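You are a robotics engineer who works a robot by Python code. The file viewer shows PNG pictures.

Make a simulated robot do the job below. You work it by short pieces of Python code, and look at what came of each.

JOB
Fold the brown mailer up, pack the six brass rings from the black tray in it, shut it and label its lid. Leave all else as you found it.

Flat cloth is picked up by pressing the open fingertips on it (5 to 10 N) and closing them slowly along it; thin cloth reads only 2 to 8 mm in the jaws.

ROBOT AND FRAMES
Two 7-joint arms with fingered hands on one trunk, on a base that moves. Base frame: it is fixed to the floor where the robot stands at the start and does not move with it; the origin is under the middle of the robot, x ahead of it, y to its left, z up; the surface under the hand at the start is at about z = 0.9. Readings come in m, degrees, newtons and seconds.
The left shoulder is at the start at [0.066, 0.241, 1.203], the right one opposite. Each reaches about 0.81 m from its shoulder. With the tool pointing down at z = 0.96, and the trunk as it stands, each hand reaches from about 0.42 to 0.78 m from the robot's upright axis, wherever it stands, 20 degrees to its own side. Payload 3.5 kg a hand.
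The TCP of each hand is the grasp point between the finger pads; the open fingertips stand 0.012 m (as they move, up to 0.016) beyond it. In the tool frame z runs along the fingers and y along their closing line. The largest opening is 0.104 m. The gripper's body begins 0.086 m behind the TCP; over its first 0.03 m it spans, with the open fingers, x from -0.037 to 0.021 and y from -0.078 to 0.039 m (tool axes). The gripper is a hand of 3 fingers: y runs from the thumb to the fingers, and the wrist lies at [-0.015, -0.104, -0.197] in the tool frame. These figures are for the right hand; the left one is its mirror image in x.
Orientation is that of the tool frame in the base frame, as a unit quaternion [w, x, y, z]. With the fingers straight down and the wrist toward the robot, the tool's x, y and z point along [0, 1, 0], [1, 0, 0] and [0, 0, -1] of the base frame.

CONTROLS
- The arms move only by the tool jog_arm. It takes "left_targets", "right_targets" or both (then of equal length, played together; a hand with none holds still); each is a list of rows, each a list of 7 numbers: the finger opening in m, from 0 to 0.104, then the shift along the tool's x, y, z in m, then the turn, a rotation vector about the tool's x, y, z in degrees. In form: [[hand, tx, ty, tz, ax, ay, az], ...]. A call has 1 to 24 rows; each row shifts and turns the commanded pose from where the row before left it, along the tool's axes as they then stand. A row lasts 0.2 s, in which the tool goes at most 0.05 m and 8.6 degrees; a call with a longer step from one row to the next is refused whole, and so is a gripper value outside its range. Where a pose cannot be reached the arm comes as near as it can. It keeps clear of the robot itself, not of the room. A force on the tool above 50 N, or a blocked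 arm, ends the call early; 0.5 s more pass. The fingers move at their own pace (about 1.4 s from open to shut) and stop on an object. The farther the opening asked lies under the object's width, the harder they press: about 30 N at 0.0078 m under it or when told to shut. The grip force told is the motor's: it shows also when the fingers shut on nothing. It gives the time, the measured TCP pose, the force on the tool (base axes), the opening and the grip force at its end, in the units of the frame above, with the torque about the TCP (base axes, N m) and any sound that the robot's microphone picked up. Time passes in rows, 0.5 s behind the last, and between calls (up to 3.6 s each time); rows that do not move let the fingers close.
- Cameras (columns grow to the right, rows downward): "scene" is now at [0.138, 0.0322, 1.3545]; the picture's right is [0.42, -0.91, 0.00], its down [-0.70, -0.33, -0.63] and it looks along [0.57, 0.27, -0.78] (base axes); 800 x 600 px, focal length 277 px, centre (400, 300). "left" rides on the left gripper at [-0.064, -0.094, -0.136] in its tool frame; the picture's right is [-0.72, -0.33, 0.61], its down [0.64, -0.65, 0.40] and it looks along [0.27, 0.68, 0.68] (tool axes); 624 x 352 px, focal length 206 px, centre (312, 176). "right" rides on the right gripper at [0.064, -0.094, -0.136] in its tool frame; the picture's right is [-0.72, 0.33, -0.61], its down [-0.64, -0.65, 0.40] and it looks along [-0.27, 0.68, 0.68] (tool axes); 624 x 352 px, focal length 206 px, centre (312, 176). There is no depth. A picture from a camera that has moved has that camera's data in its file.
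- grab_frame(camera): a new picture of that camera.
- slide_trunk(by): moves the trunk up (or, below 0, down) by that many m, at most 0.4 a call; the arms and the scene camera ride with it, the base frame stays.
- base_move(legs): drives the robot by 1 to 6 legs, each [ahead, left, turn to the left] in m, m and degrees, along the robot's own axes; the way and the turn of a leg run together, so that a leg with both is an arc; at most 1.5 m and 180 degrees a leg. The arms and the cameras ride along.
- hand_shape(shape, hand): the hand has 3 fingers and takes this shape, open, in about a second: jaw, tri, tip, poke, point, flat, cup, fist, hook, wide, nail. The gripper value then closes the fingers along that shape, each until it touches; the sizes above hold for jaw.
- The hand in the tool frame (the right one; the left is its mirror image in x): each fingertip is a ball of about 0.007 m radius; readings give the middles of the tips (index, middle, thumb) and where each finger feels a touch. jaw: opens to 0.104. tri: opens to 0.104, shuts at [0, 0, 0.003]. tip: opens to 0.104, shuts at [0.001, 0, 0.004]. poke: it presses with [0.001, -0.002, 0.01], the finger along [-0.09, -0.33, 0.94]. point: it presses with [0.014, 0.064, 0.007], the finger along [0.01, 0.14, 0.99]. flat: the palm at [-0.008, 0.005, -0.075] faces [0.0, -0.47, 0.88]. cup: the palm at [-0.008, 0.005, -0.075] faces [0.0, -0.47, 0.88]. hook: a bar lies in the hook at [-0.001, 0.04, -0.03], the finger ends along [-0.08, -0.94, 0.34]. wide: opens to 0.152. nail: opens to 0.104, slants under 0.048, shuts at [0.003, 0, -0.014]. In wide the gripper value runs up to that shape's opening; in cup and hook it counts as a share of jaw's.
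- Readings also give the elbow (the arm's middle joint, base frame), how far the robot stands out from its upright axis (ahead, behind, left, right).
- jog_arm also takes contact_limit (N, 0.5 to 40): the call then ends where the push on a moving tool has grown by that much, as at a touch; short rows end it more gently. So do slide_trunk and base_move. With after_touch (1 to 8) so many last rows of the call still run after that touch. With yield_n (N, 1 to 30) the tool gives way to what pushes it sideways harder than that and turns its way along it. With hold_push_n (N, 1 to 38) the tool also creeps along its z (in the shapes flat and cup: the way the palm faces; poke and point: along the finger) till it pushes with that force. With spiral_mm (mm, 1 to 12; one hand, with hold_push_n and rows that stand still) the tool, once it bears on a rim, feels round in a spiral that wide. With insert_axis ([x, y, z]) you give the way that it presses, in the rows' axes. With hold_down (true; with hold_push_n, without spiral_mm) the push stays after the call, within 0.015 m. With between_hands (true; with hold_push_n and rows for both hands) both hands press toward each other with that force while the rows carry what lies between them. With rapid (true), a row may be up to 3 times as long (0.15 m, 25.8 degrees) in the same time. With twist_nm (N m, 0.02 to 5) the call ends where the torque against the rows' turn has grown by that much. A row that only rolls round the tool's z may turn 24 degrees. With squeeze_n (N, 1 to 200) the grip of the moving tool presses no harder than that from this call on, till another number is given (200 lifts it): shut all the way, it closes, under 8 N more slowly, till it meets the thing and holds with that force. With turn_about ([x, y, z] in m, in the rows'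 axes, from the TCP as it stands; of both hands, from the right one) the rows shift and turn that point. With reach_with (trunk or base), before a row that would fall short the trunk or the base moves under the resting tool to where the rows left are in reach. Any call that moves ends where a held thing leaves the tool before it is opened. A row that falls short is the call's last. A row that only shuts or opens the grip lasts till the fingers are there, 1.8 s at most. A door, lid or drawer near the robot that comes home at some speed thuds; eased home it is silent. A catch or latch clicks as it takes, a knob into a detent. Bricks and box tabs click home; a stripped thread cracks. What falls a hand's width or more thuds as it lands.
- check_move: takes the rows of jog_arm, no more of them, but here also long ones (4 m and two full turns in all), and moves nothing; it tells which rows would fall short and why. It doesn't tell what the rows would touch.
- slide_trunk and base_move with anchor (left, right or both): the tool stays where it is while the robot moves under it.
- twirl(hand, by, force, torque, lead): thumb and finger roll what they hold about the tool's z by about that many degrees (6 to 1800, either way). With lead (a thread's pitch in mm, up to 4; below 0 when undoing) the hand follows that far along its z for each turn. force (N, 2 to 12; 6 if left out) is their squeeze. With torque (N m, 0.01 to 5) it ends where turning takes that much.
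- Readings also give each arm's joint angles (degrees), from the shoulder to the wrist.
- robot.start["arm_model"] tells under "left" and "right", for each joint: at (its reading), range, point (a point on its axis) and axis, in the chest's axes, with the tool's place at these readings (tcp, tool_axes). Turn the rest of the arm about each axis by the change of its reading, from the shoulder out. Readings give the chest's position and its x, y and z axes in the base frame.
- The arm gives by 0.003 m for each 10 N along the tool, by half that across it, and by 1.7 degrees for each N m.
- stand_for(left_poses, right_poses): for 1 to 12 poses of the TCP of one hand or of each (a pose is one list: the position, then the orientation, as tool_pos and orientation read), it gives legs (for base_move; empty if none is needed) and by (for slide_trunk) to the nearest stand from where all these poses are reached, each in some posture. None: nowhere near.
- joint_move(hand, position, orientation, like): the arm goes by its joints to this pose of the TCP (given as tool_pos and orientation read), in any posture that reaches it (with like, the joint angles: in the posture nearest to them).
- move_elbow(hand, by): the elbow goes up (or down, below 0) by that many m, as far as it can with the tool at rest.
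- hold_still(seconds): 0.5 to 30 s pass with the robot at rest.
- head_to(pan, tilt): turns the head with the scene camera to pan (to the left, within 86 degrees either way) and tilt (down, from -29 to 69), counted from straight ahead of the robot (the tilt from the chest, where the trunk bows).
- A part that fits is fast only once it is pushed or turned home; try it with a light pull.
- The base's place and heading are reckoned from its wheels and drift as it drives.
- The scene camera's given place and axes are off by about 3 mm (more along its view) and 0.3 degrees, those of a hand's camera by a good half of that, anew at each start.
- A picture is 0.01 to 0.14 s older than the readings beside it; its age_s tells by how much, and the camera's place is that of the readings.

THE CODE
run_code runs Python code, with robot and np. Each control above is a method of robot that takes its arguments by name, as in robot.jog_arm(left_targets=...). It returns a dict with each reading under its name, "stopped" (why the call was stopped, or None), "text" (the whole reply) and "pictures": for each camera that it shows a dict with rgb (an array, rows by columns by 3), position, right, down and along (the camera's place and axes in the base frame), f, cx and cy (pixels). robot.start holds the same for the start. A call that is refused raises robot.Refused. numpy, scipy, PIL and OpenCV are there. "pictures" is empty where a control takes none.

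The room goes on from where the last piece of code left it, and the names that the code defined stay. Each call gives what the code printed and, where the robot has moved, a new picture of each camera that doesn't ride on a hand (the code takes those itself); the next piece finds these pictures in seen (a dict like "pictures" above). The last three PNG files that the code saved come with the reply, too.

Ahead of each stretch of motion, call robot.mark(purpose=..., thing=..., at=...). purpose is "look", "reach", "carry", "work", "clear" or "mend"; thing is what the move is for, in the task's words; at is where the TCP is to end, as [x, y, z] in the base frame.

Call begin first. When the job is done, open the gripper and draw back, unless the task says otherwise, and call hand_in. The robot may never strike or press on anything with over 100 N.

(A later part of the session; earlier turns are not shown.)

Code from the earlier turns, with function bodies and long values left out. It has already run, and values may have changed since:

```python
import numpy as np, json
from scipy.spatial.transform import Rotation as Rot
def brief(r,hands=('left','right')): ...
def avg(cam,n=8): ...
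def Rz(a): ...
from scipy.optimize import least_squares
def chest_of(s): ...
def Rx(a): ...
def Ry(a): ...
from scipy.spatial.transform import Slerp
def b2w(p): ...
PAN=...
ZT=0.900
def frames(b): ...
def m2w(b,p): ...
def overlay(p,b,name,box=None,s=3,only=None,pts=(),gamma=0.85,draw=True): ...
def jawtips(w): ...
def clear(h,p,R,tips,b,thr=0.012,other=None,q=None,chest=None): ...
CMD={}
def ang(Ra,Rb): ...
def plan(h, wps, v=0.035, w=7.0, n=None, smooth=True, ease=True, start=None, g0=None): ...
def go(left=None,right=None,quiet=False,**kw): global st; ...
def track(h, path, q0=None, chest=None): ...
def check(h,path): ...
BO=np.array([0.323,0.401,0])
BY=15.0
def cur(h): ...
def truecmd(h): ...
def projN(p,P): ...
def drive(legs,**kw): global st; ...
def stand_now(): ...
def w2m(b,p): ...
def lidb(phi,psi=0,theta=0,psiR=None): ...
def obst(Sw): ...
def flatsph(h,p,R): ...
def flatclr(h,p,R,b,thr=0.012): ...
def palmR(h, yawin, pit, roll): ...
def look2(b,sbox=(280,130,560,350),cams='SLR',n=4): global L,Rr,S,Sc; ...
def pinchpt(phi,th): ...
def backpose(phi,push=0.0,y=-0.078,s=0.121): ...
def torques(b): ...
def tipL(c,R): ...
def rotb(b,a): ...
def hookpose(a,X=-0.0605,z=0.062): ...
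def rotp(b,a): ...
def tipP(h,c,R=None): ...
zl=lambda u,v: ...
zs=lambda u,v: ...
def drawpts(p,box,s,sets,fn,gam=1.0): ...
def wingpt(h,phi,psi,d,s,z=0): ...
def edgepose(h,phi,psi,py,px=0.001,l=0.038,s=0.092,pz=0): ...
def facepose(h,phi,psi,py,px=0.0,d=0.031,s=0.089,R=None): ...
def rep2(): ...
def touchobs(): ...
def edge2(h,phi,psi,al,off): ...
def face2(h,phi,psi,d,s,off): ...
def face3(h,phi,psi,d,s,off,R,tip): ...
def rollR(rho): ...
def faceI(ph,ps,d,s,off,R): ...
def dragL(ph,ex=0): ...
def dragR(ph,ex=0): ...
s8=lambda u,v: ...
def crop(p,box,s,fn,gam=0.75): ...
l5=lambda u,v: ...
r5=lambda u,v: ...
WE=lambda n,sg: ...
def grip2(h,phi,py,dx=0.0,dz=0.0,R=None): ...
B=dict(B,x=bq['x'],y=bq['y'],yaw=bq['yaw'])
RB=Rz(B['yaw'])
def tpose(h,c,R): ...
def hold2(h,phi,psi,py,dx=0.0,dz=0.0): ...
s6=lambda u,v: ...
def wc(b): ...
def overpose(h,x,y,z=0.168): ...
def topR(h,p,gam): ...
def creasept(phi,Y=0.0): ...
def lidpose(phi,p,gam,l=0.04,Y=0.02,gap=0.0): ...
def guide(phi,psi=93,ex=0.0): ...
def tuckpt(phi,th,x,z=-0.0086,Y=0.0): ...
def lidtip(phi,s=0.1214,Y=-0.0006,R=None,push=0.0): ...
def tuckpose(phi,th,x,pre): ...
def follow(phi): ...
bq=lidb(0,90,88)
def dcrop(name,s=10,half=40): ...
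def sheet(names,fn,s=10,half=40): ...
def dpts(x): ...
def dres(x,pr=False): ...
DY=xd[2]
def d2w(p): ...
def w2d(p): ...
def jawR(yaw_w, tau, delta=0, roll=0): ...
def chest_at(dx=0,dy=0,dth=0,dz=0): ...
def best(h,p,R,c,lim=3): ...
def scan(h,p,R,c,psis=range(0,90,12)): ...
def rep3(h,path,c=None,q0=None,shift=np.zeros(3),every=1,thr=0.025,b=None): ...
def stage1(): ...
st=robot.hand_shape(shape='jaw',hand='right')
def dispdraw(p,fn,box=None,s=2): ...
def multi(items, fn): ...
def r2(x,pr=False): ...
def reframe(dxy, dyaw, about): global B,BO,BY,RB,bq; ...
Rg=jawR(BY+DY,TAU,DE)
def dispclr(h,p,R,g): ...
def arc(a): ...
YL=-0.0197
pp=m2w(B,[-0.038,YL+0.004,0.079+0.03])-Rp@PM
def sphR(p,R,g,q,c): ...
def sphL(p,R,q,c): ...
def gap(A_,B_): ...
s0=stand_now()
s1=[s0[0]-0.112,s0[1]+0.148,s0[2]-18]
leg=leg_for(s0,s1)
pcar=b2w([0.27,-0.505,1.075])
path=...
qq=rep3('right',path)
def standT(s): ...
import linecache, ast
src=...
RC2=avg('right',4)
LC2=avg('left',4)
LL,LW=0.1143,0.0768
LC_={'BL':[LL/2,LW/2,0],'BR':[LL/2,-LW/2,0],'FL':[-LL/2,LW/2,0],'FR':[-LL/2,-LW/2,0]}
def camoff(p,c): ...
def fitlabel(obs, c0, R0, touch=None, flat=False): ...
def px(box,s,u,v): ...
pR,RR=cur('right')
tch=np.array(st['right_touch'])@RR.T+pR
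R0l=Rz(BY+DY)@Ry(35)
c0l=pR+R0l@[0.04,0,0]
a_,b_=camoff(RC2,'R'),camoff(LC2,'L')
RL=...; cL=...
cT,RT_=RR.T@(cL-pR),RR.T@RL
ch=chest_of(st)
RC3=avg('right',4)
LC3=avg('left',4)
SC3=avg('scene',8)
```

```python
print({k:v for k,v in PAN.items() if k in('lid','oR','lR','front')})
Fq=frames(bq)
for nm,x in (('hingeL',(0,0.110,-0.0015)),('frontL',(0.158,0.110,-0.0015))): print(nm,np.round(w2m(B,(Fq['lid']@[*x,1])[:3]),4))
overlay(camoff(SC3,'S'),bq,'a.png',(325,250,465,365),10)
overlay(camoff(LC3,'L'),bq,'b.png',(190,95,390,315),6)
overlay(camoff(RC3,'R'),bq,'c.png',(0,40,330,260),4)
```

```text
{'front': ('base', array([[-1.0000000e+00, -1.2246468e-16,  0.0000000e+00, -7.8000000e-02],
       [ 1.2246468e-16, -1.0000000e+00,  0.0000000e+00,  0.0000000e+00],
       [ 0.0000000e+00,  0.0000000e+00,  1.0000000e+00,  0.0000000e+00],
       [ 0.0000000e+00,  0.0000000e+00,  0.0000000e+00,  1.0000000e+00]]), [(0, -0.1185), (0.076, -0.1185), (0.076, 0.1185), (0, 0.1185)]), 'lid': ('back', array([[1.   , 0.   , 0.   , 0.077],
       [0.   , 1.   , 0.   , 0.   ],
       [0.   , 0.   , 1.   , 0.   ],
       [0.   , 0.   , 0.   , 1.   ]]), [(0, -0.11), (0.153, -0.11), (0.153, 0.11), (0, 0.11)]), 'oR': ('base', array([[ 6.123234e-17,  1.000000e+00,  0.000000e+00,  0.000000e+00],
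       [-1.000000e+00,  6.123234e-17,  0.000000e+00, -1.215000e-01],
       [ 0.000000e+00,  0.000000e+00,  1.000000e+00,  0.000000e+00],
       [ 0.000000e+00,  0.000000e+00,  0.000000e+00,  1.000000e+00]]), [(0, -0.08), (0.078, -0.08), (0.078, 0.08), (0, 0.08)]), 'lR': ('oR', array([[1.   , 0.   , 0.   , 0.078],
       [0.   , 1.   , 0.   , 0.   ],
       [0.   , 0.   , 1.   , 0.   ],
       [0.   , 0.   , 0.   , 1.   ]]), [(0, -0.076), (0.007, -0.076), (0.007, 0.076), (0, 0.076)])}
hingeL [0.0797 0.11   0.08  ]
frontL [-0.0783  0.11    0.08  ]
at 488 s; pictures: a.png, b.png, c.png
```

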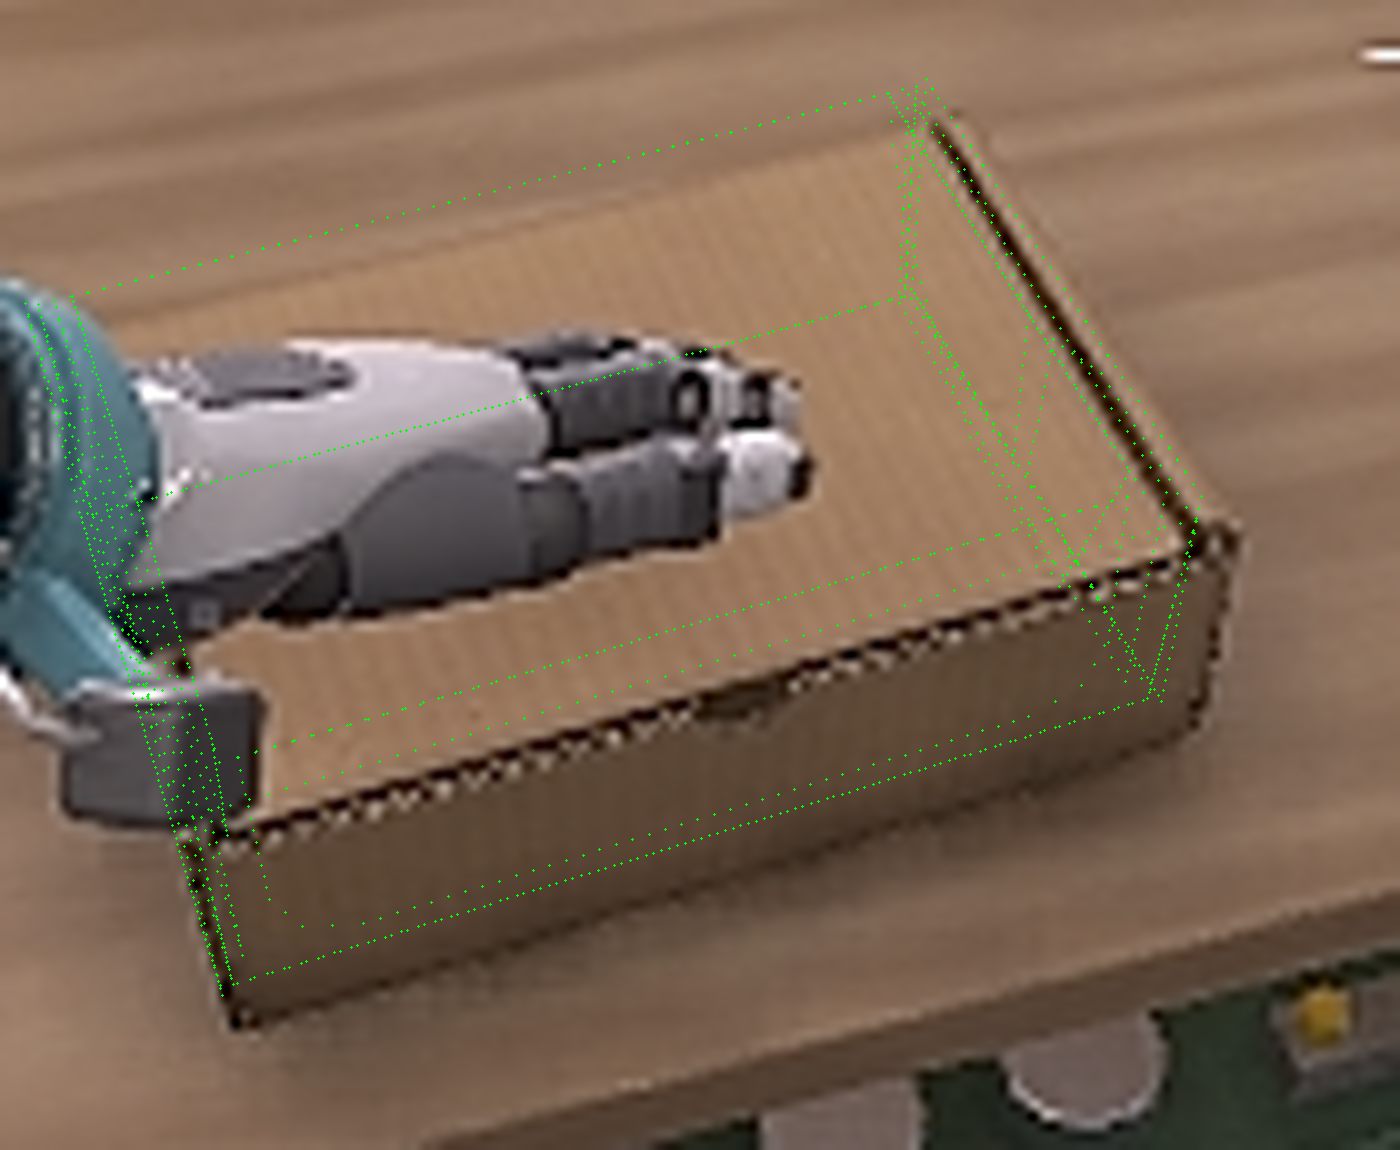

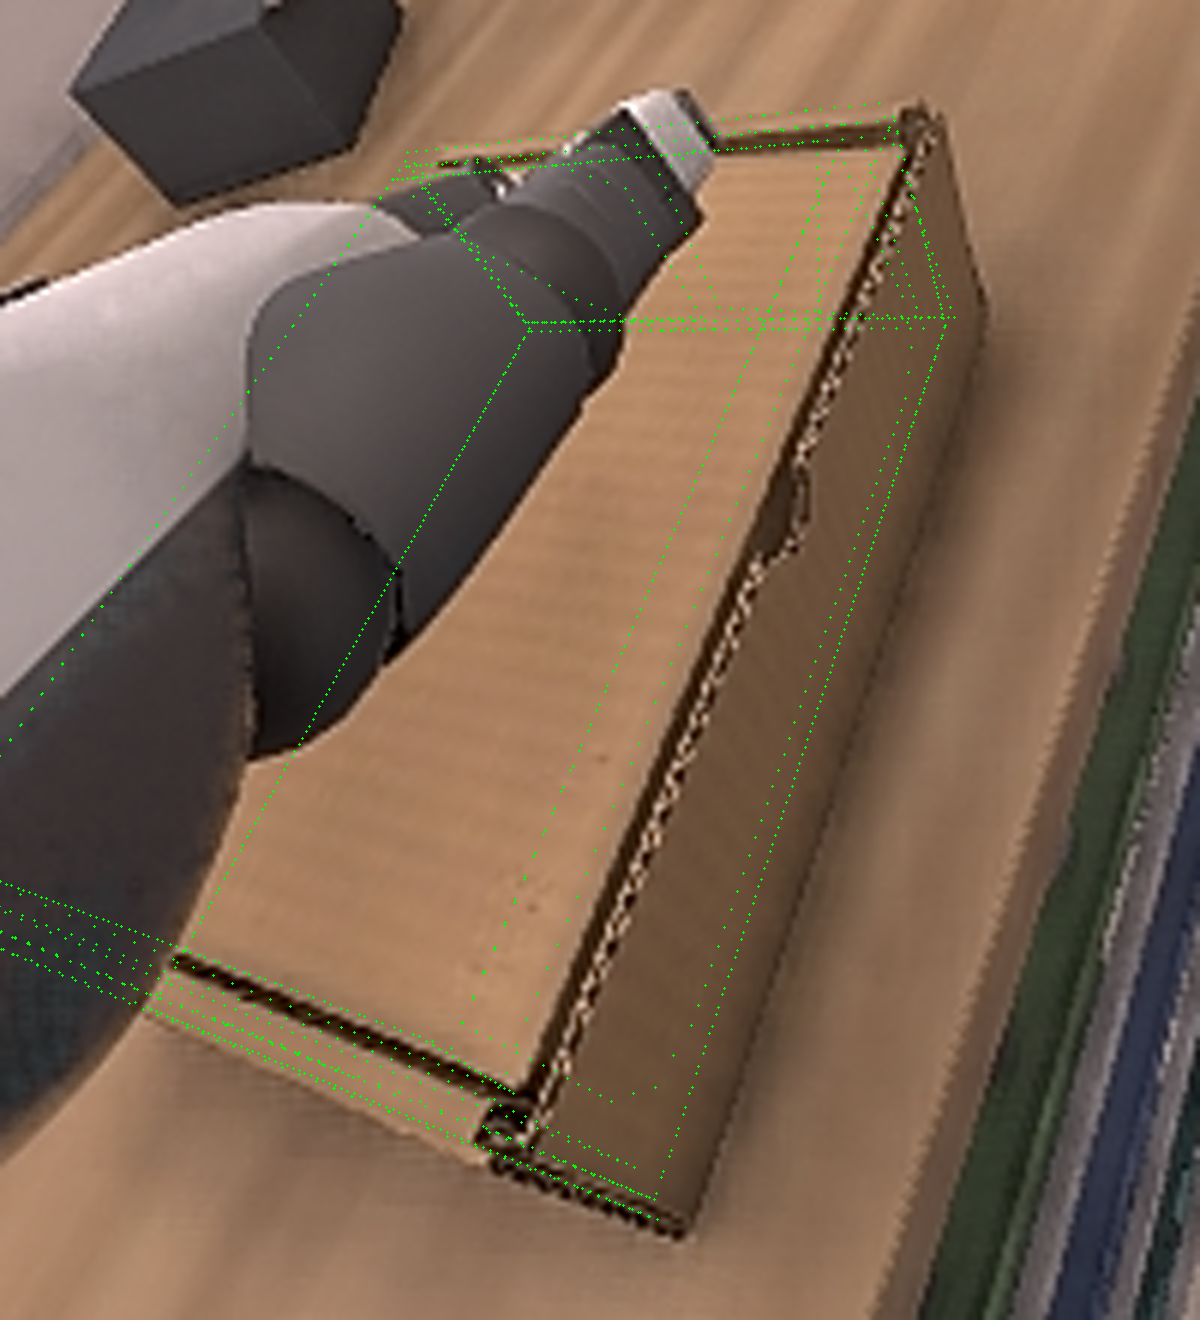

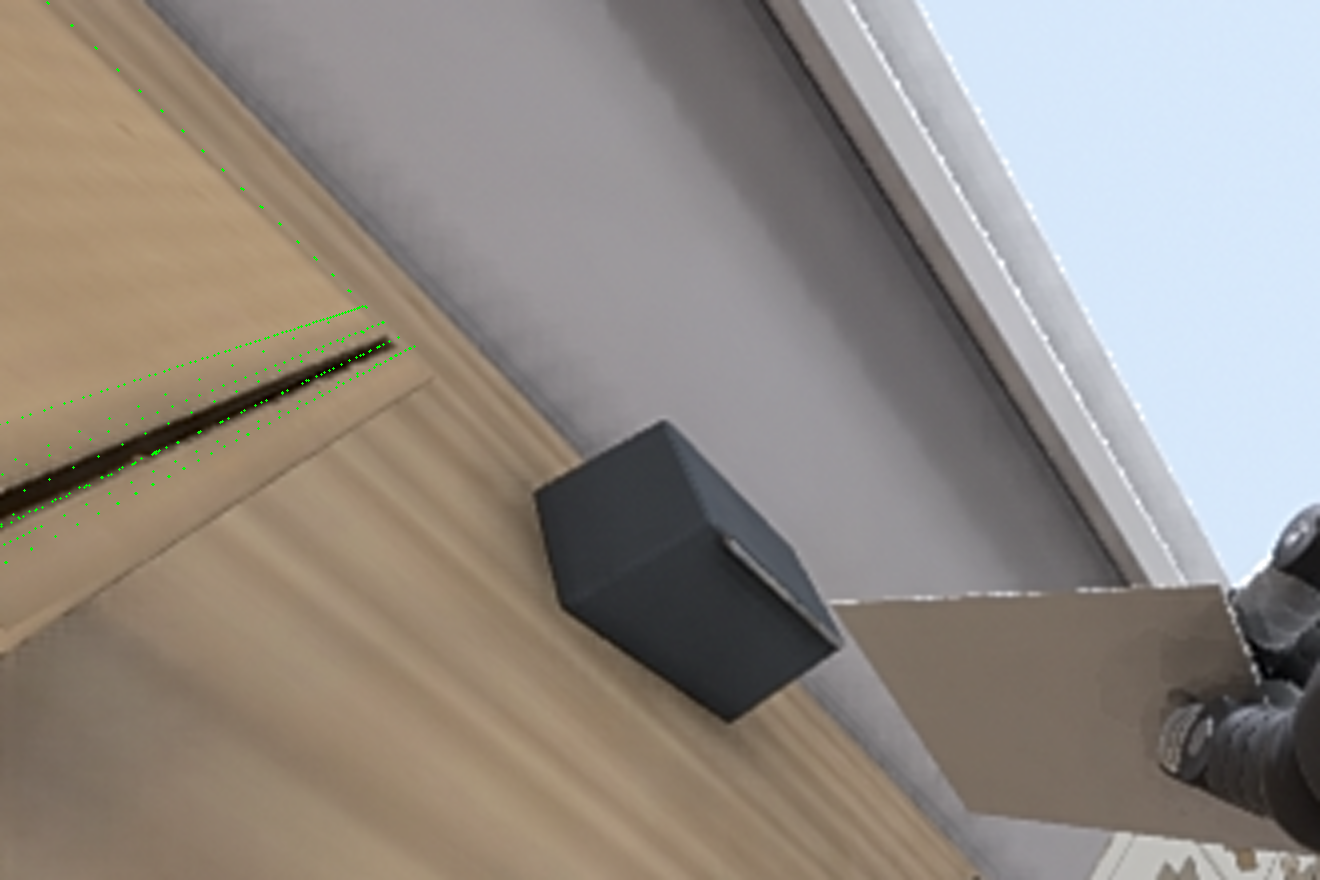

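```python
s_,l_,r_=camoff(SC3,'S'),camoff(LC3,'L'),camoff(RC3,'R')
def boxpts(g):
    xb,xf,yl,zl=g
    return dict(BR=[xb,-yl,zl],BL=[xb,yl,zl],FR=[xf,-yl,zl],FL=[xf,yl,zl],oBR=[0.078,-0.1235,0.081],oFR=[-0.078,-0.1235,0.081],oBL=[0.078,0.1235,0.081],oFL=[-0.078,0.1235,0.081],bFL=[-0.080,0.121,0],bFR=[-0.080,-0.121,0])
def fitbox(obs,g0=(0.079,-0.077,0.110,0.080),wg=0.002):
    def res(x):
        bb=dict(B,x=x[0],y=x[1],yaw=x[2]); P={k:m2w(bb,v) for k,v in boxpts(x[3:7]).items()}; out=[]
        for p,uv,k in obs:
            if isinstance(k,str): out+=list(projN(p,P[k][None])[0]-uv)
            else:
                a,b_=P[k[0]]-p['position'],P[k[1]]-p['position']; n=np.cross(a,b_); n/=np.linalg.norm(n)
                d=p['along']+(uv[0]-p['cx'])/p['f']*p['right']+(uv[1]-p['cy'])/p['f']*p['down']; out.append(p['f']*(n@d))
        return np.r_[out,(x[3:7]-g0)/wg]
    s=least_squares(res,np.r_[B['x'],B['y'],B['yaw'],g0],x_scale=[0.01,0.01,1]+[0.01]*4,loss='soft_l1'); print('res',np.round(s.fun,1))
    print('shift',np.round(w2m(B,[s.x[0],s.x[1],ZT])[:2]*1000,1),'dyaw',round(s.x[2]-B['yaw'],2),'lid',np.round(s.x[3:],4)); return s.x
a=lambda u,v:px((325,250),10,u,v); b=lambda u,v:px((190,95),6,u,v); c=lambda u,v:px((0,40),4,u,v)
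obsB=[(s_,a(925,125),'BR'),(s_,a(1188,548),'FR'),(s_,a(270,815),('FL','FR')),(s_,a(700,690),('FL','FR')),(s_,a(300,292),('BL','BR')),(s_,a(600,212),('BL','BR')),(s_,a(240,1028),'bFL'),(s_,a(1195,735),'bFR'),(s_,a(965,112),'oBR'),
(l_,b(522,1085),'FL'),(l_,b(905,148),'FR'),(l_,b(180,953),('FL','BL')),(l_,b(688,1240),'bFL'),(l_,b(990,305),'bFR'),(l_,b(145,1015),('oFL','oBL')),(l_,b(480,1160),('oFL','oBL')),
(r_,c(385,337),'BR'),(r_,c(0,490),('BR','FR')),(r_,c(432,378),'oBR'),(r_,c(0,657),('oBR','oFR'))]
xb_=fitbox(obsB)
multi([(LC3,(280,0,370,80),9,0.9),(SC3,(450,225,530,285),9,0.9)],'a.png'); multi([(RC3,(195,170,345,265),10,0.9)],'b.png')
```

```text
res [ 0.5 -0.5  0.9 -0.8  0.5  0.5  1.7  1.1  0.8  0.  -0.5  0.2  0.3 -0.9
 -0.3 -0.6  0.7 -3.6 -0.4  2.4 -2.9  0.3  2.4 -1.2 -1.4 -2.6  0.6 -0.1
 -0.3 -1.5 -4.2 -0.2 -0.9  1.5 -1.2]
shift [-8.8 -2.9] dyaw -0.44 lid [ 0.0787 -0.0787  0.1129  0.0775]
at 488 s; pictures: a.png, b.png
```

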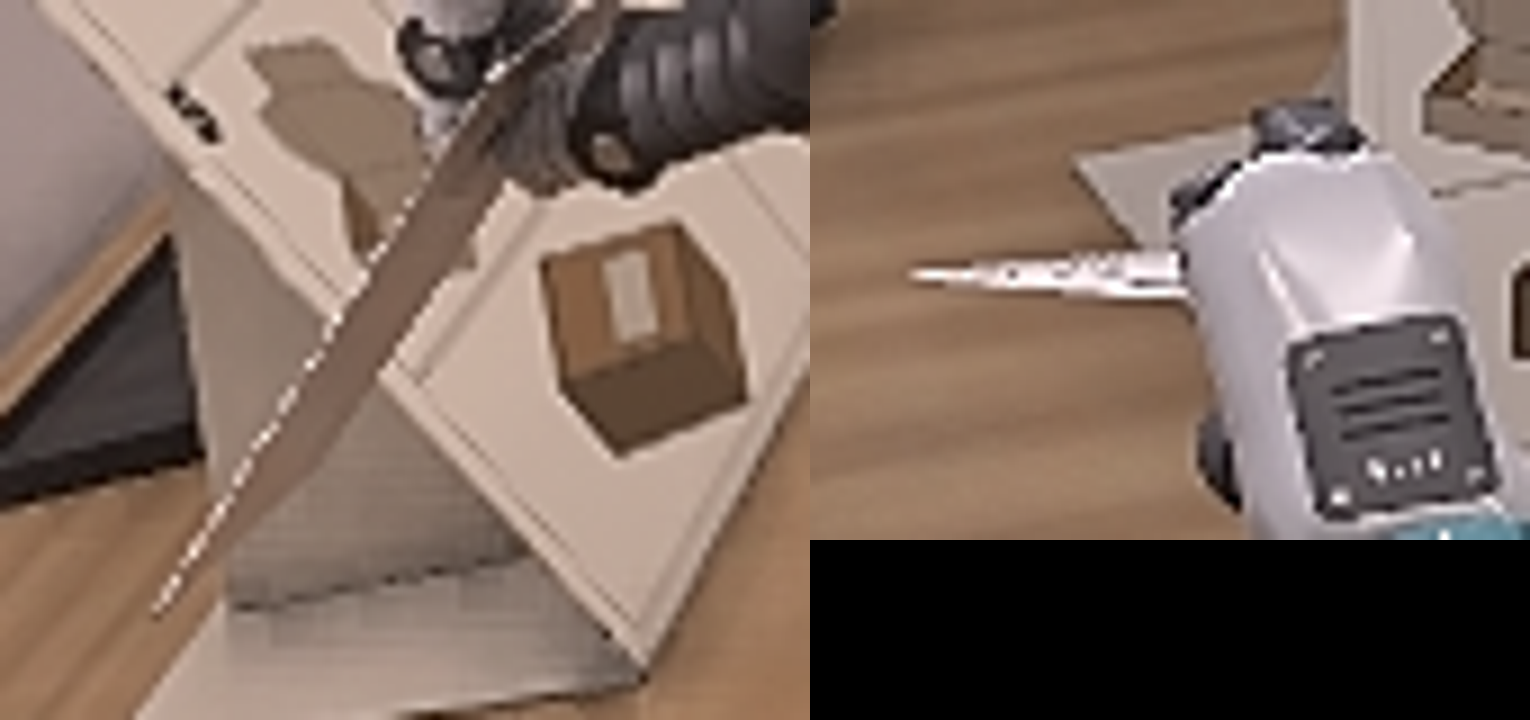

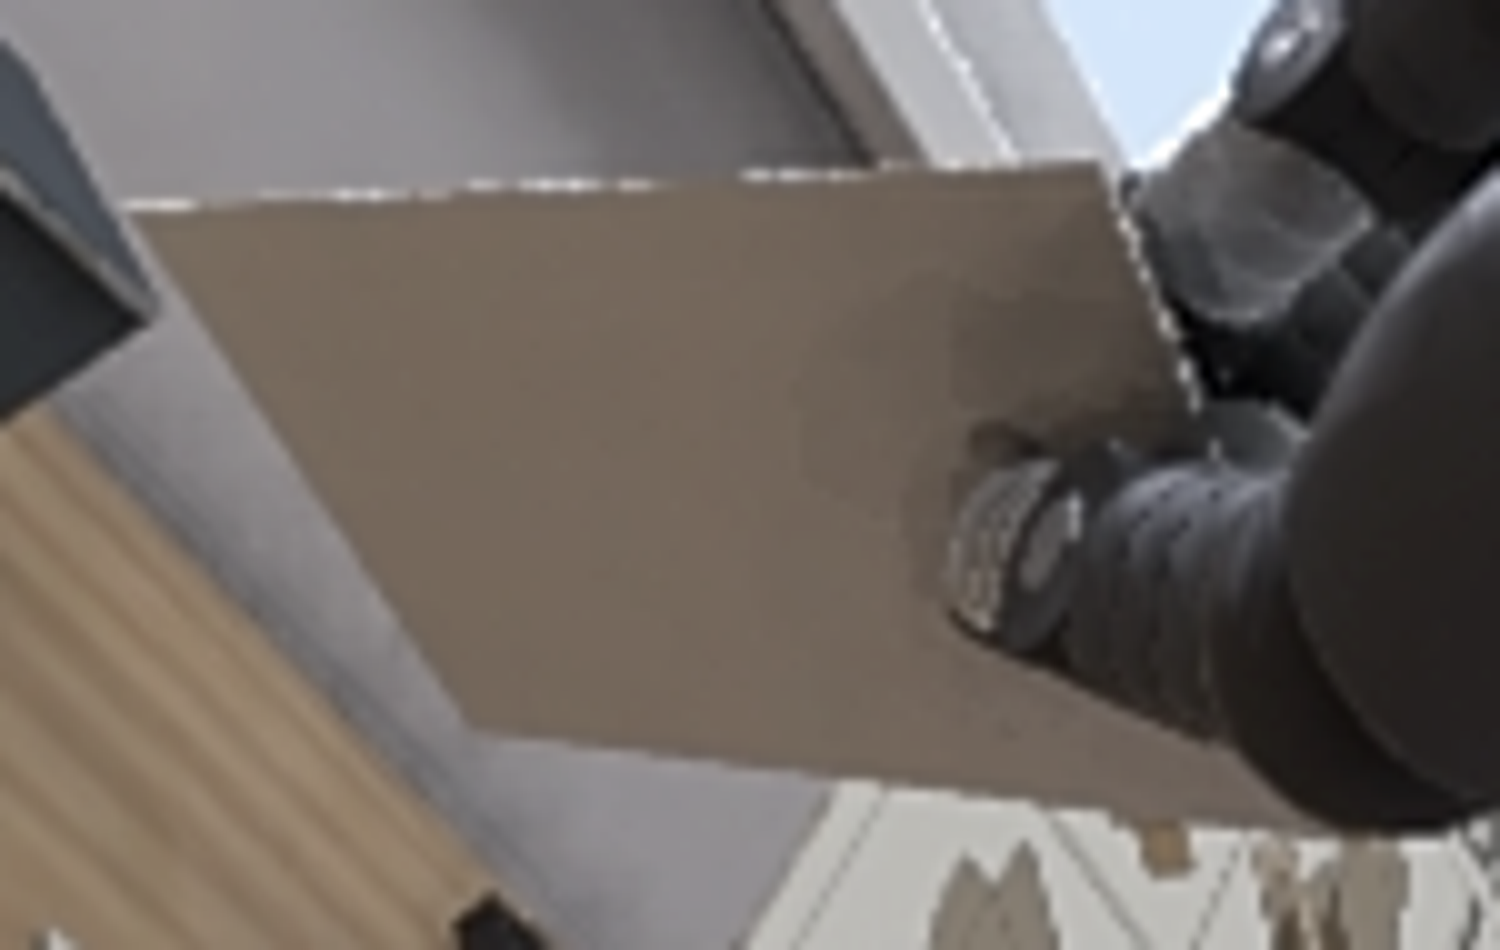

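```python
def setbox(x):
    global B,RB,bq,BO,BY
    dy=x[2]-B['yaw']; c0=np.array([B['x'],B['y'],0.]); c1=np.array([x[0],x[1],0.])
    BO=c1+Rz(dy)@(BO-c0); BY+=dy
    B=dict(B,x=float(x[0]),y=float(x[1]),yaw=float(x[2])); RB=Rz(B['yaw']); bq=lidb(0,90,88)
setbox(xb_); print(stand_now())
pR,RR=cur('right'); tch=np.array(st['right_touch'])@RR.T+pR
a=lambda u,v:px((450,225),9,u-810,v); b=lambda u,v:px((280,0),9,u,v); c=lambda u,v:px((195,170),10,u,v)
cL,RL=fitlabel([(r_,c(122,207),'BL'),(r_,c(470,728),'BR'),(r_,c(1102,160),'FL'),(r_,c(1310,835),('BR','FR')),(r_,c(1200,410),('FL','FR')),
 (l_,b(150,620),'BL'),(l_,b(325,460),'BR'),(l_,b(495,68),'FL'),(l_,b(510,180),('BR','FR')),(s_,a(903,274),'BL'),(s_,a(1180,298),('BL','FL')),(s_,a(1178,252),('BL','BR'))],pR+RR@cT,RR@RT_,tch)
print('yaw,pitch,roll (box)',np.round(Rot.from_matrix(RB.T@RL).as_euler('ZYX',degrees=True),1),'touch in label',np.round((tch-cL)@RL,4))
cT2,RT2=RR.T@(cL-pR),RR.T@RL; print(np.round(cT,4),np.round(cT2,4),ang(RT_,RT2))
print({k:np.round(w2m(B,cL+RL@v),4) for k,v in LC_.items()})
```

```text
[np.float64(-0.42878462785313254), np.float64(-0.15606067142894264), np.float64(-16.598469562327388)]
res [-1.2 -0.3 -0.3  0.3 -0.6 -0.3 -0.4 -0.3  0.5 -1.2 -0.4 -0.8  0.1 -2.9
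  1.2  1.3 -0.1  0.7  0.5  0.8  0.5 -0.5]
yaw,pitch,roll (box) [ 0.8 35.2  8.1] touch in label [[-0.0377  0.0094  0.0008]
 [-0.046  -0.0029  0.0005]
 [-0.0409  0.0061 -0.0005]]
[ 0.0138 -0.0023  0.042 ] [ 0.0142 -0.002   0.0412] 2.332974410536755
{'BL': array([ 0.0187, -0.2026,  0.1205]), 'BR': array([ 0.0135, -0.2787,  0.1117]), 'FL': array([-0.0748, -0.2039,  0.1864]), 'FR': array([-0.0799, -0.2801,  0.1775])}
at 488 s; pictures: none, as the robot has not moved
```

```python
ZL=0.0785; XF=0.056   # lid top, far edge of the label's place
def handfor(far,pitch,roll,cT_,RT__,yaw=0.0):
    # hand pose that puts the middle of the label's far edge at box point 'far'
    Rl=RB@Rz(yaw)@Ry(pitch)@Rx(roll); c=m2w(B,far)-Rl@[LL/2,0,0]; R=Rl@RT__.T; return c-R@cT_,R
ph,Rh=handfor([XF,YL,ZL+0.018],35,3,cT2,RT2); print(np.round(w2m(B,ph),3),ang(Rh,jawR(B['yaw'],35,-27)))
RLp=palmR('left',88,25,74); lready=tpose('left',[0.050,0.045,0.125],RLp)
pr0,Rr0=CMD['right']; pl0,Rl0=CMD['left']
N=12
pathL=plan('left',[lready],n=9); pathL+=[pathL[-1]]*(N-9)
pathR=plan('right',[(m2w(B,[-0.045,-0.10,0.172]),Slerp([0,1],Rot.from_matrix([Rr0,Rh]))(0.6).as_matrix(),0),(ph,Rh,0)],n=N)
qL=track('left',pathL,chest=ch); qR_=track('right',pathR,chest=ch)
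def labsph(p,R):
    g=np.array([[x,y,0] for x in np.linspace(-LL/2,LL/2,7) for y in np.linspace(-LW/2,LW/2,5)]); return np.c_[(g@RT2.T+cT2)@R.T+p,np.full(len(g),0.001)]
for i in range(N):
    A_=sphL(*pathL[i][:2],qL[i],ch); B_=sphR(*pathR[i],qR_[i],ch); ob=obst(np.vstack([A_,B_])); k=min(ob,key=ob.get)
    print(i,np.round(qL[i]).astype(int).tolist(),np.round(qR_[i]).astype(int).tolist(),gap(A_,B_)[0],gap(A_,labsph(*pathR[i][:2]))[0],k,round(ob[k],3),flatclr('left',*pathL[i][:2],bq,0.03),clear('right',*pathR[i][:2],jawtips(0),bq,0.03))
check('left',pathL); check('right',pathR)
print(max(ang(a[1],b[1]) for a,b in zip(pathL,pathL[1:])))
```

```text
[-0.025 -0.013  0.155] 4.692836389768604
0 [54, 38, -63, 113, 52, -61, 42] [10, 6, -11, 109, -31, -23, 20] 0.116 0.178 bench 0.117 [] []
1 [54, 39, -61, 109, 59, -59, 31] [9, 3, -12, 109, -35, -23, 20] 0.117 0.164 bench 0.116 [] []
2 [54, 40, -60, 104, 66, -58, 20] [9, 1, -14, 109, -38, -24, 21] 0.119 0.15 bench 0.116 [] []
3 [55, 40, -59, 99, 73, -58, 10] [8, -2, -16, 109, -43, -24, 21] 0.123 0.137 bench 0.115 [] []
4 [56, 40, -58, 94, 80, -59, -1] [8, -3, -19, 108, -49, -25, 27] 0.127 0.124 bench 0.114 [] []
5 [58, 39, -58, 88, 86, -61, -11] [8, -3, -22, 107, -55, -27, 31] 0.133 0.112 bench 0.114 [] []
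6 [60, 38, -58, 81, 91, -63, -21] [10, -2, -27, 106, -61, -31, 38] 0.135 0.099 tote 0.112 [] []
7 [62, 37, -58, 73, 95, -66, -31] [11, -3, -30, 104, -65, -33, 41] 0.128 0.087 tote 0.09 [] []
8 [63, 36, -59, 70, 97, -68, -35] [13, -2, -35, 102, -69, -37, 46] 0.114 0.072 tote 0.081 [] []
9 [63, 36, -59, 70, 97, -68, -35] [15, -2, -40, 99, -72, -41, 50] 0.094 0.053 tote 0.081 [] []
10 [63, 36, -59, 70, 97, -68, -35] [17, -2, -44, 96, -74, -45, 54] 0.074 0.033 tote 0.081 [] []
11 [63, 36, -59, 70, 97, -68, -35] [18, -3, -45, 94, -75, -46, 55] 0.065 0.025 tote 0.081 [] []
check left every row is in reach
left fingertips at the last pose, as now bent (base frame): [[0.454, 0.183, 1.033], [0.478, 0.185, 1.023], [0.416, 0.207, 1.061]]
check right every row is in reach
right fingertips at the last pose, as now bent (base frame): [[0.435, 0.109, 1.055], [0.433, 0.093, 1.06], [0.427, 0.101, 1.048]]
4.01789048107143
at 488 s; pictures: scene
```

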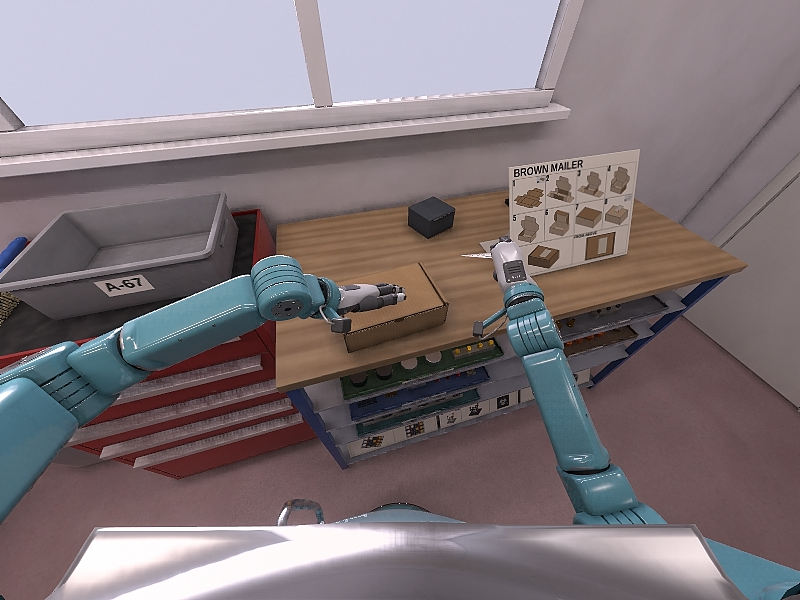

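```python
robot.mark(purpose='carry',thing='label',at=[float(v) for v in ph])
r=go(left=pathL,right=pathR); rep2()
RC4=avg('right',6); LC4=avg('left',6); SC4=avg('scene',8)
def labdraw(p,fn,box,s,c=None,R=None):
    if c is None:
        pR,RR=cur('right'); c,R=pR+RR@cT2,RR@RT2
    tg=np.array([m2w(B,[XF-LL/2+v[0],YL+v[1],ZL]) for v in LC_.values()]); bp=boxpts(xb_[3:])
    drawpts(p,box,s,[(np.array([c+R@v for v in LC_.values()]),(255,0,0)),(tg,(0,0,255)),(np.array([m2w(B,v) for v in bp.values()]),(0,255,0))],fn,0.85)
labdraw(camoff(RC4,'R'),'a.png',(0,0,400,352),4); labdraw(camoff(LC4,'L'),'b.png',(200,20,624,352),4); labdraw(camoff(SC4,'S'),'c.png',(325,240,465,365),10)
```

```text
t 493.1 stopped None
  left [0.4106, 0.2693, 1.0031] [0.049, 0.957, 0.264, -0.114] F [0.5, -0.8, 0.5] w 0.0958 gf 0.0 q [63.6, 36.2, -59.2, 69.8, 97.3, -67.4, -35.3] elb [0.1436, 0.4919, 1.1876]
  right [0.4309, 0.1025, 1.0554] [0.445, 0.548, 0.663, 0.249] F [-0.1, 0.2, 0.0] w 0.0002 gf 8.4 q [41.3, 10.3, -74.5, 93.6, -56.1, -72.2, 68.8] elb [0.1164, -0.1736, 1.0715]
   right_touch : [[0.0072, 0.0002, 0.004], [-0.0104, -0.0028, 0.0024], [-0.0012, -0.0015, 0.0037]]
   left joints allow a turn about the tool's z of : [40.0, -170.0]
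   right joints allow a turn about the tool's z of : [50.0, -270.0]
   stops so far : 1, the hardest at 50 N
   err mm left [ 0.1  1.6 -0.5] 0.5
   err mm right [ 2.1 -0.4  0.3] 0.5
left pushes [-0.2  0.9 -0.5] touch [] tips [[-0.0117, 0.0965, -0.0241], [0.0115, 0.1063, -0.0188]]
right pushes [ 0.  -0.2  0. ] touch [[-0.018, -0.0097, 0.1514], [-0.0269, -0.0247, 0.1553], [-0.0221, -0.0171, 0.1528]] tips [[0.0062, 0.005, 0.0043], [-0.0109, 0.0027, 0.002]]
at 493 s; pictures: scene, a.png, b.png, c.png
```

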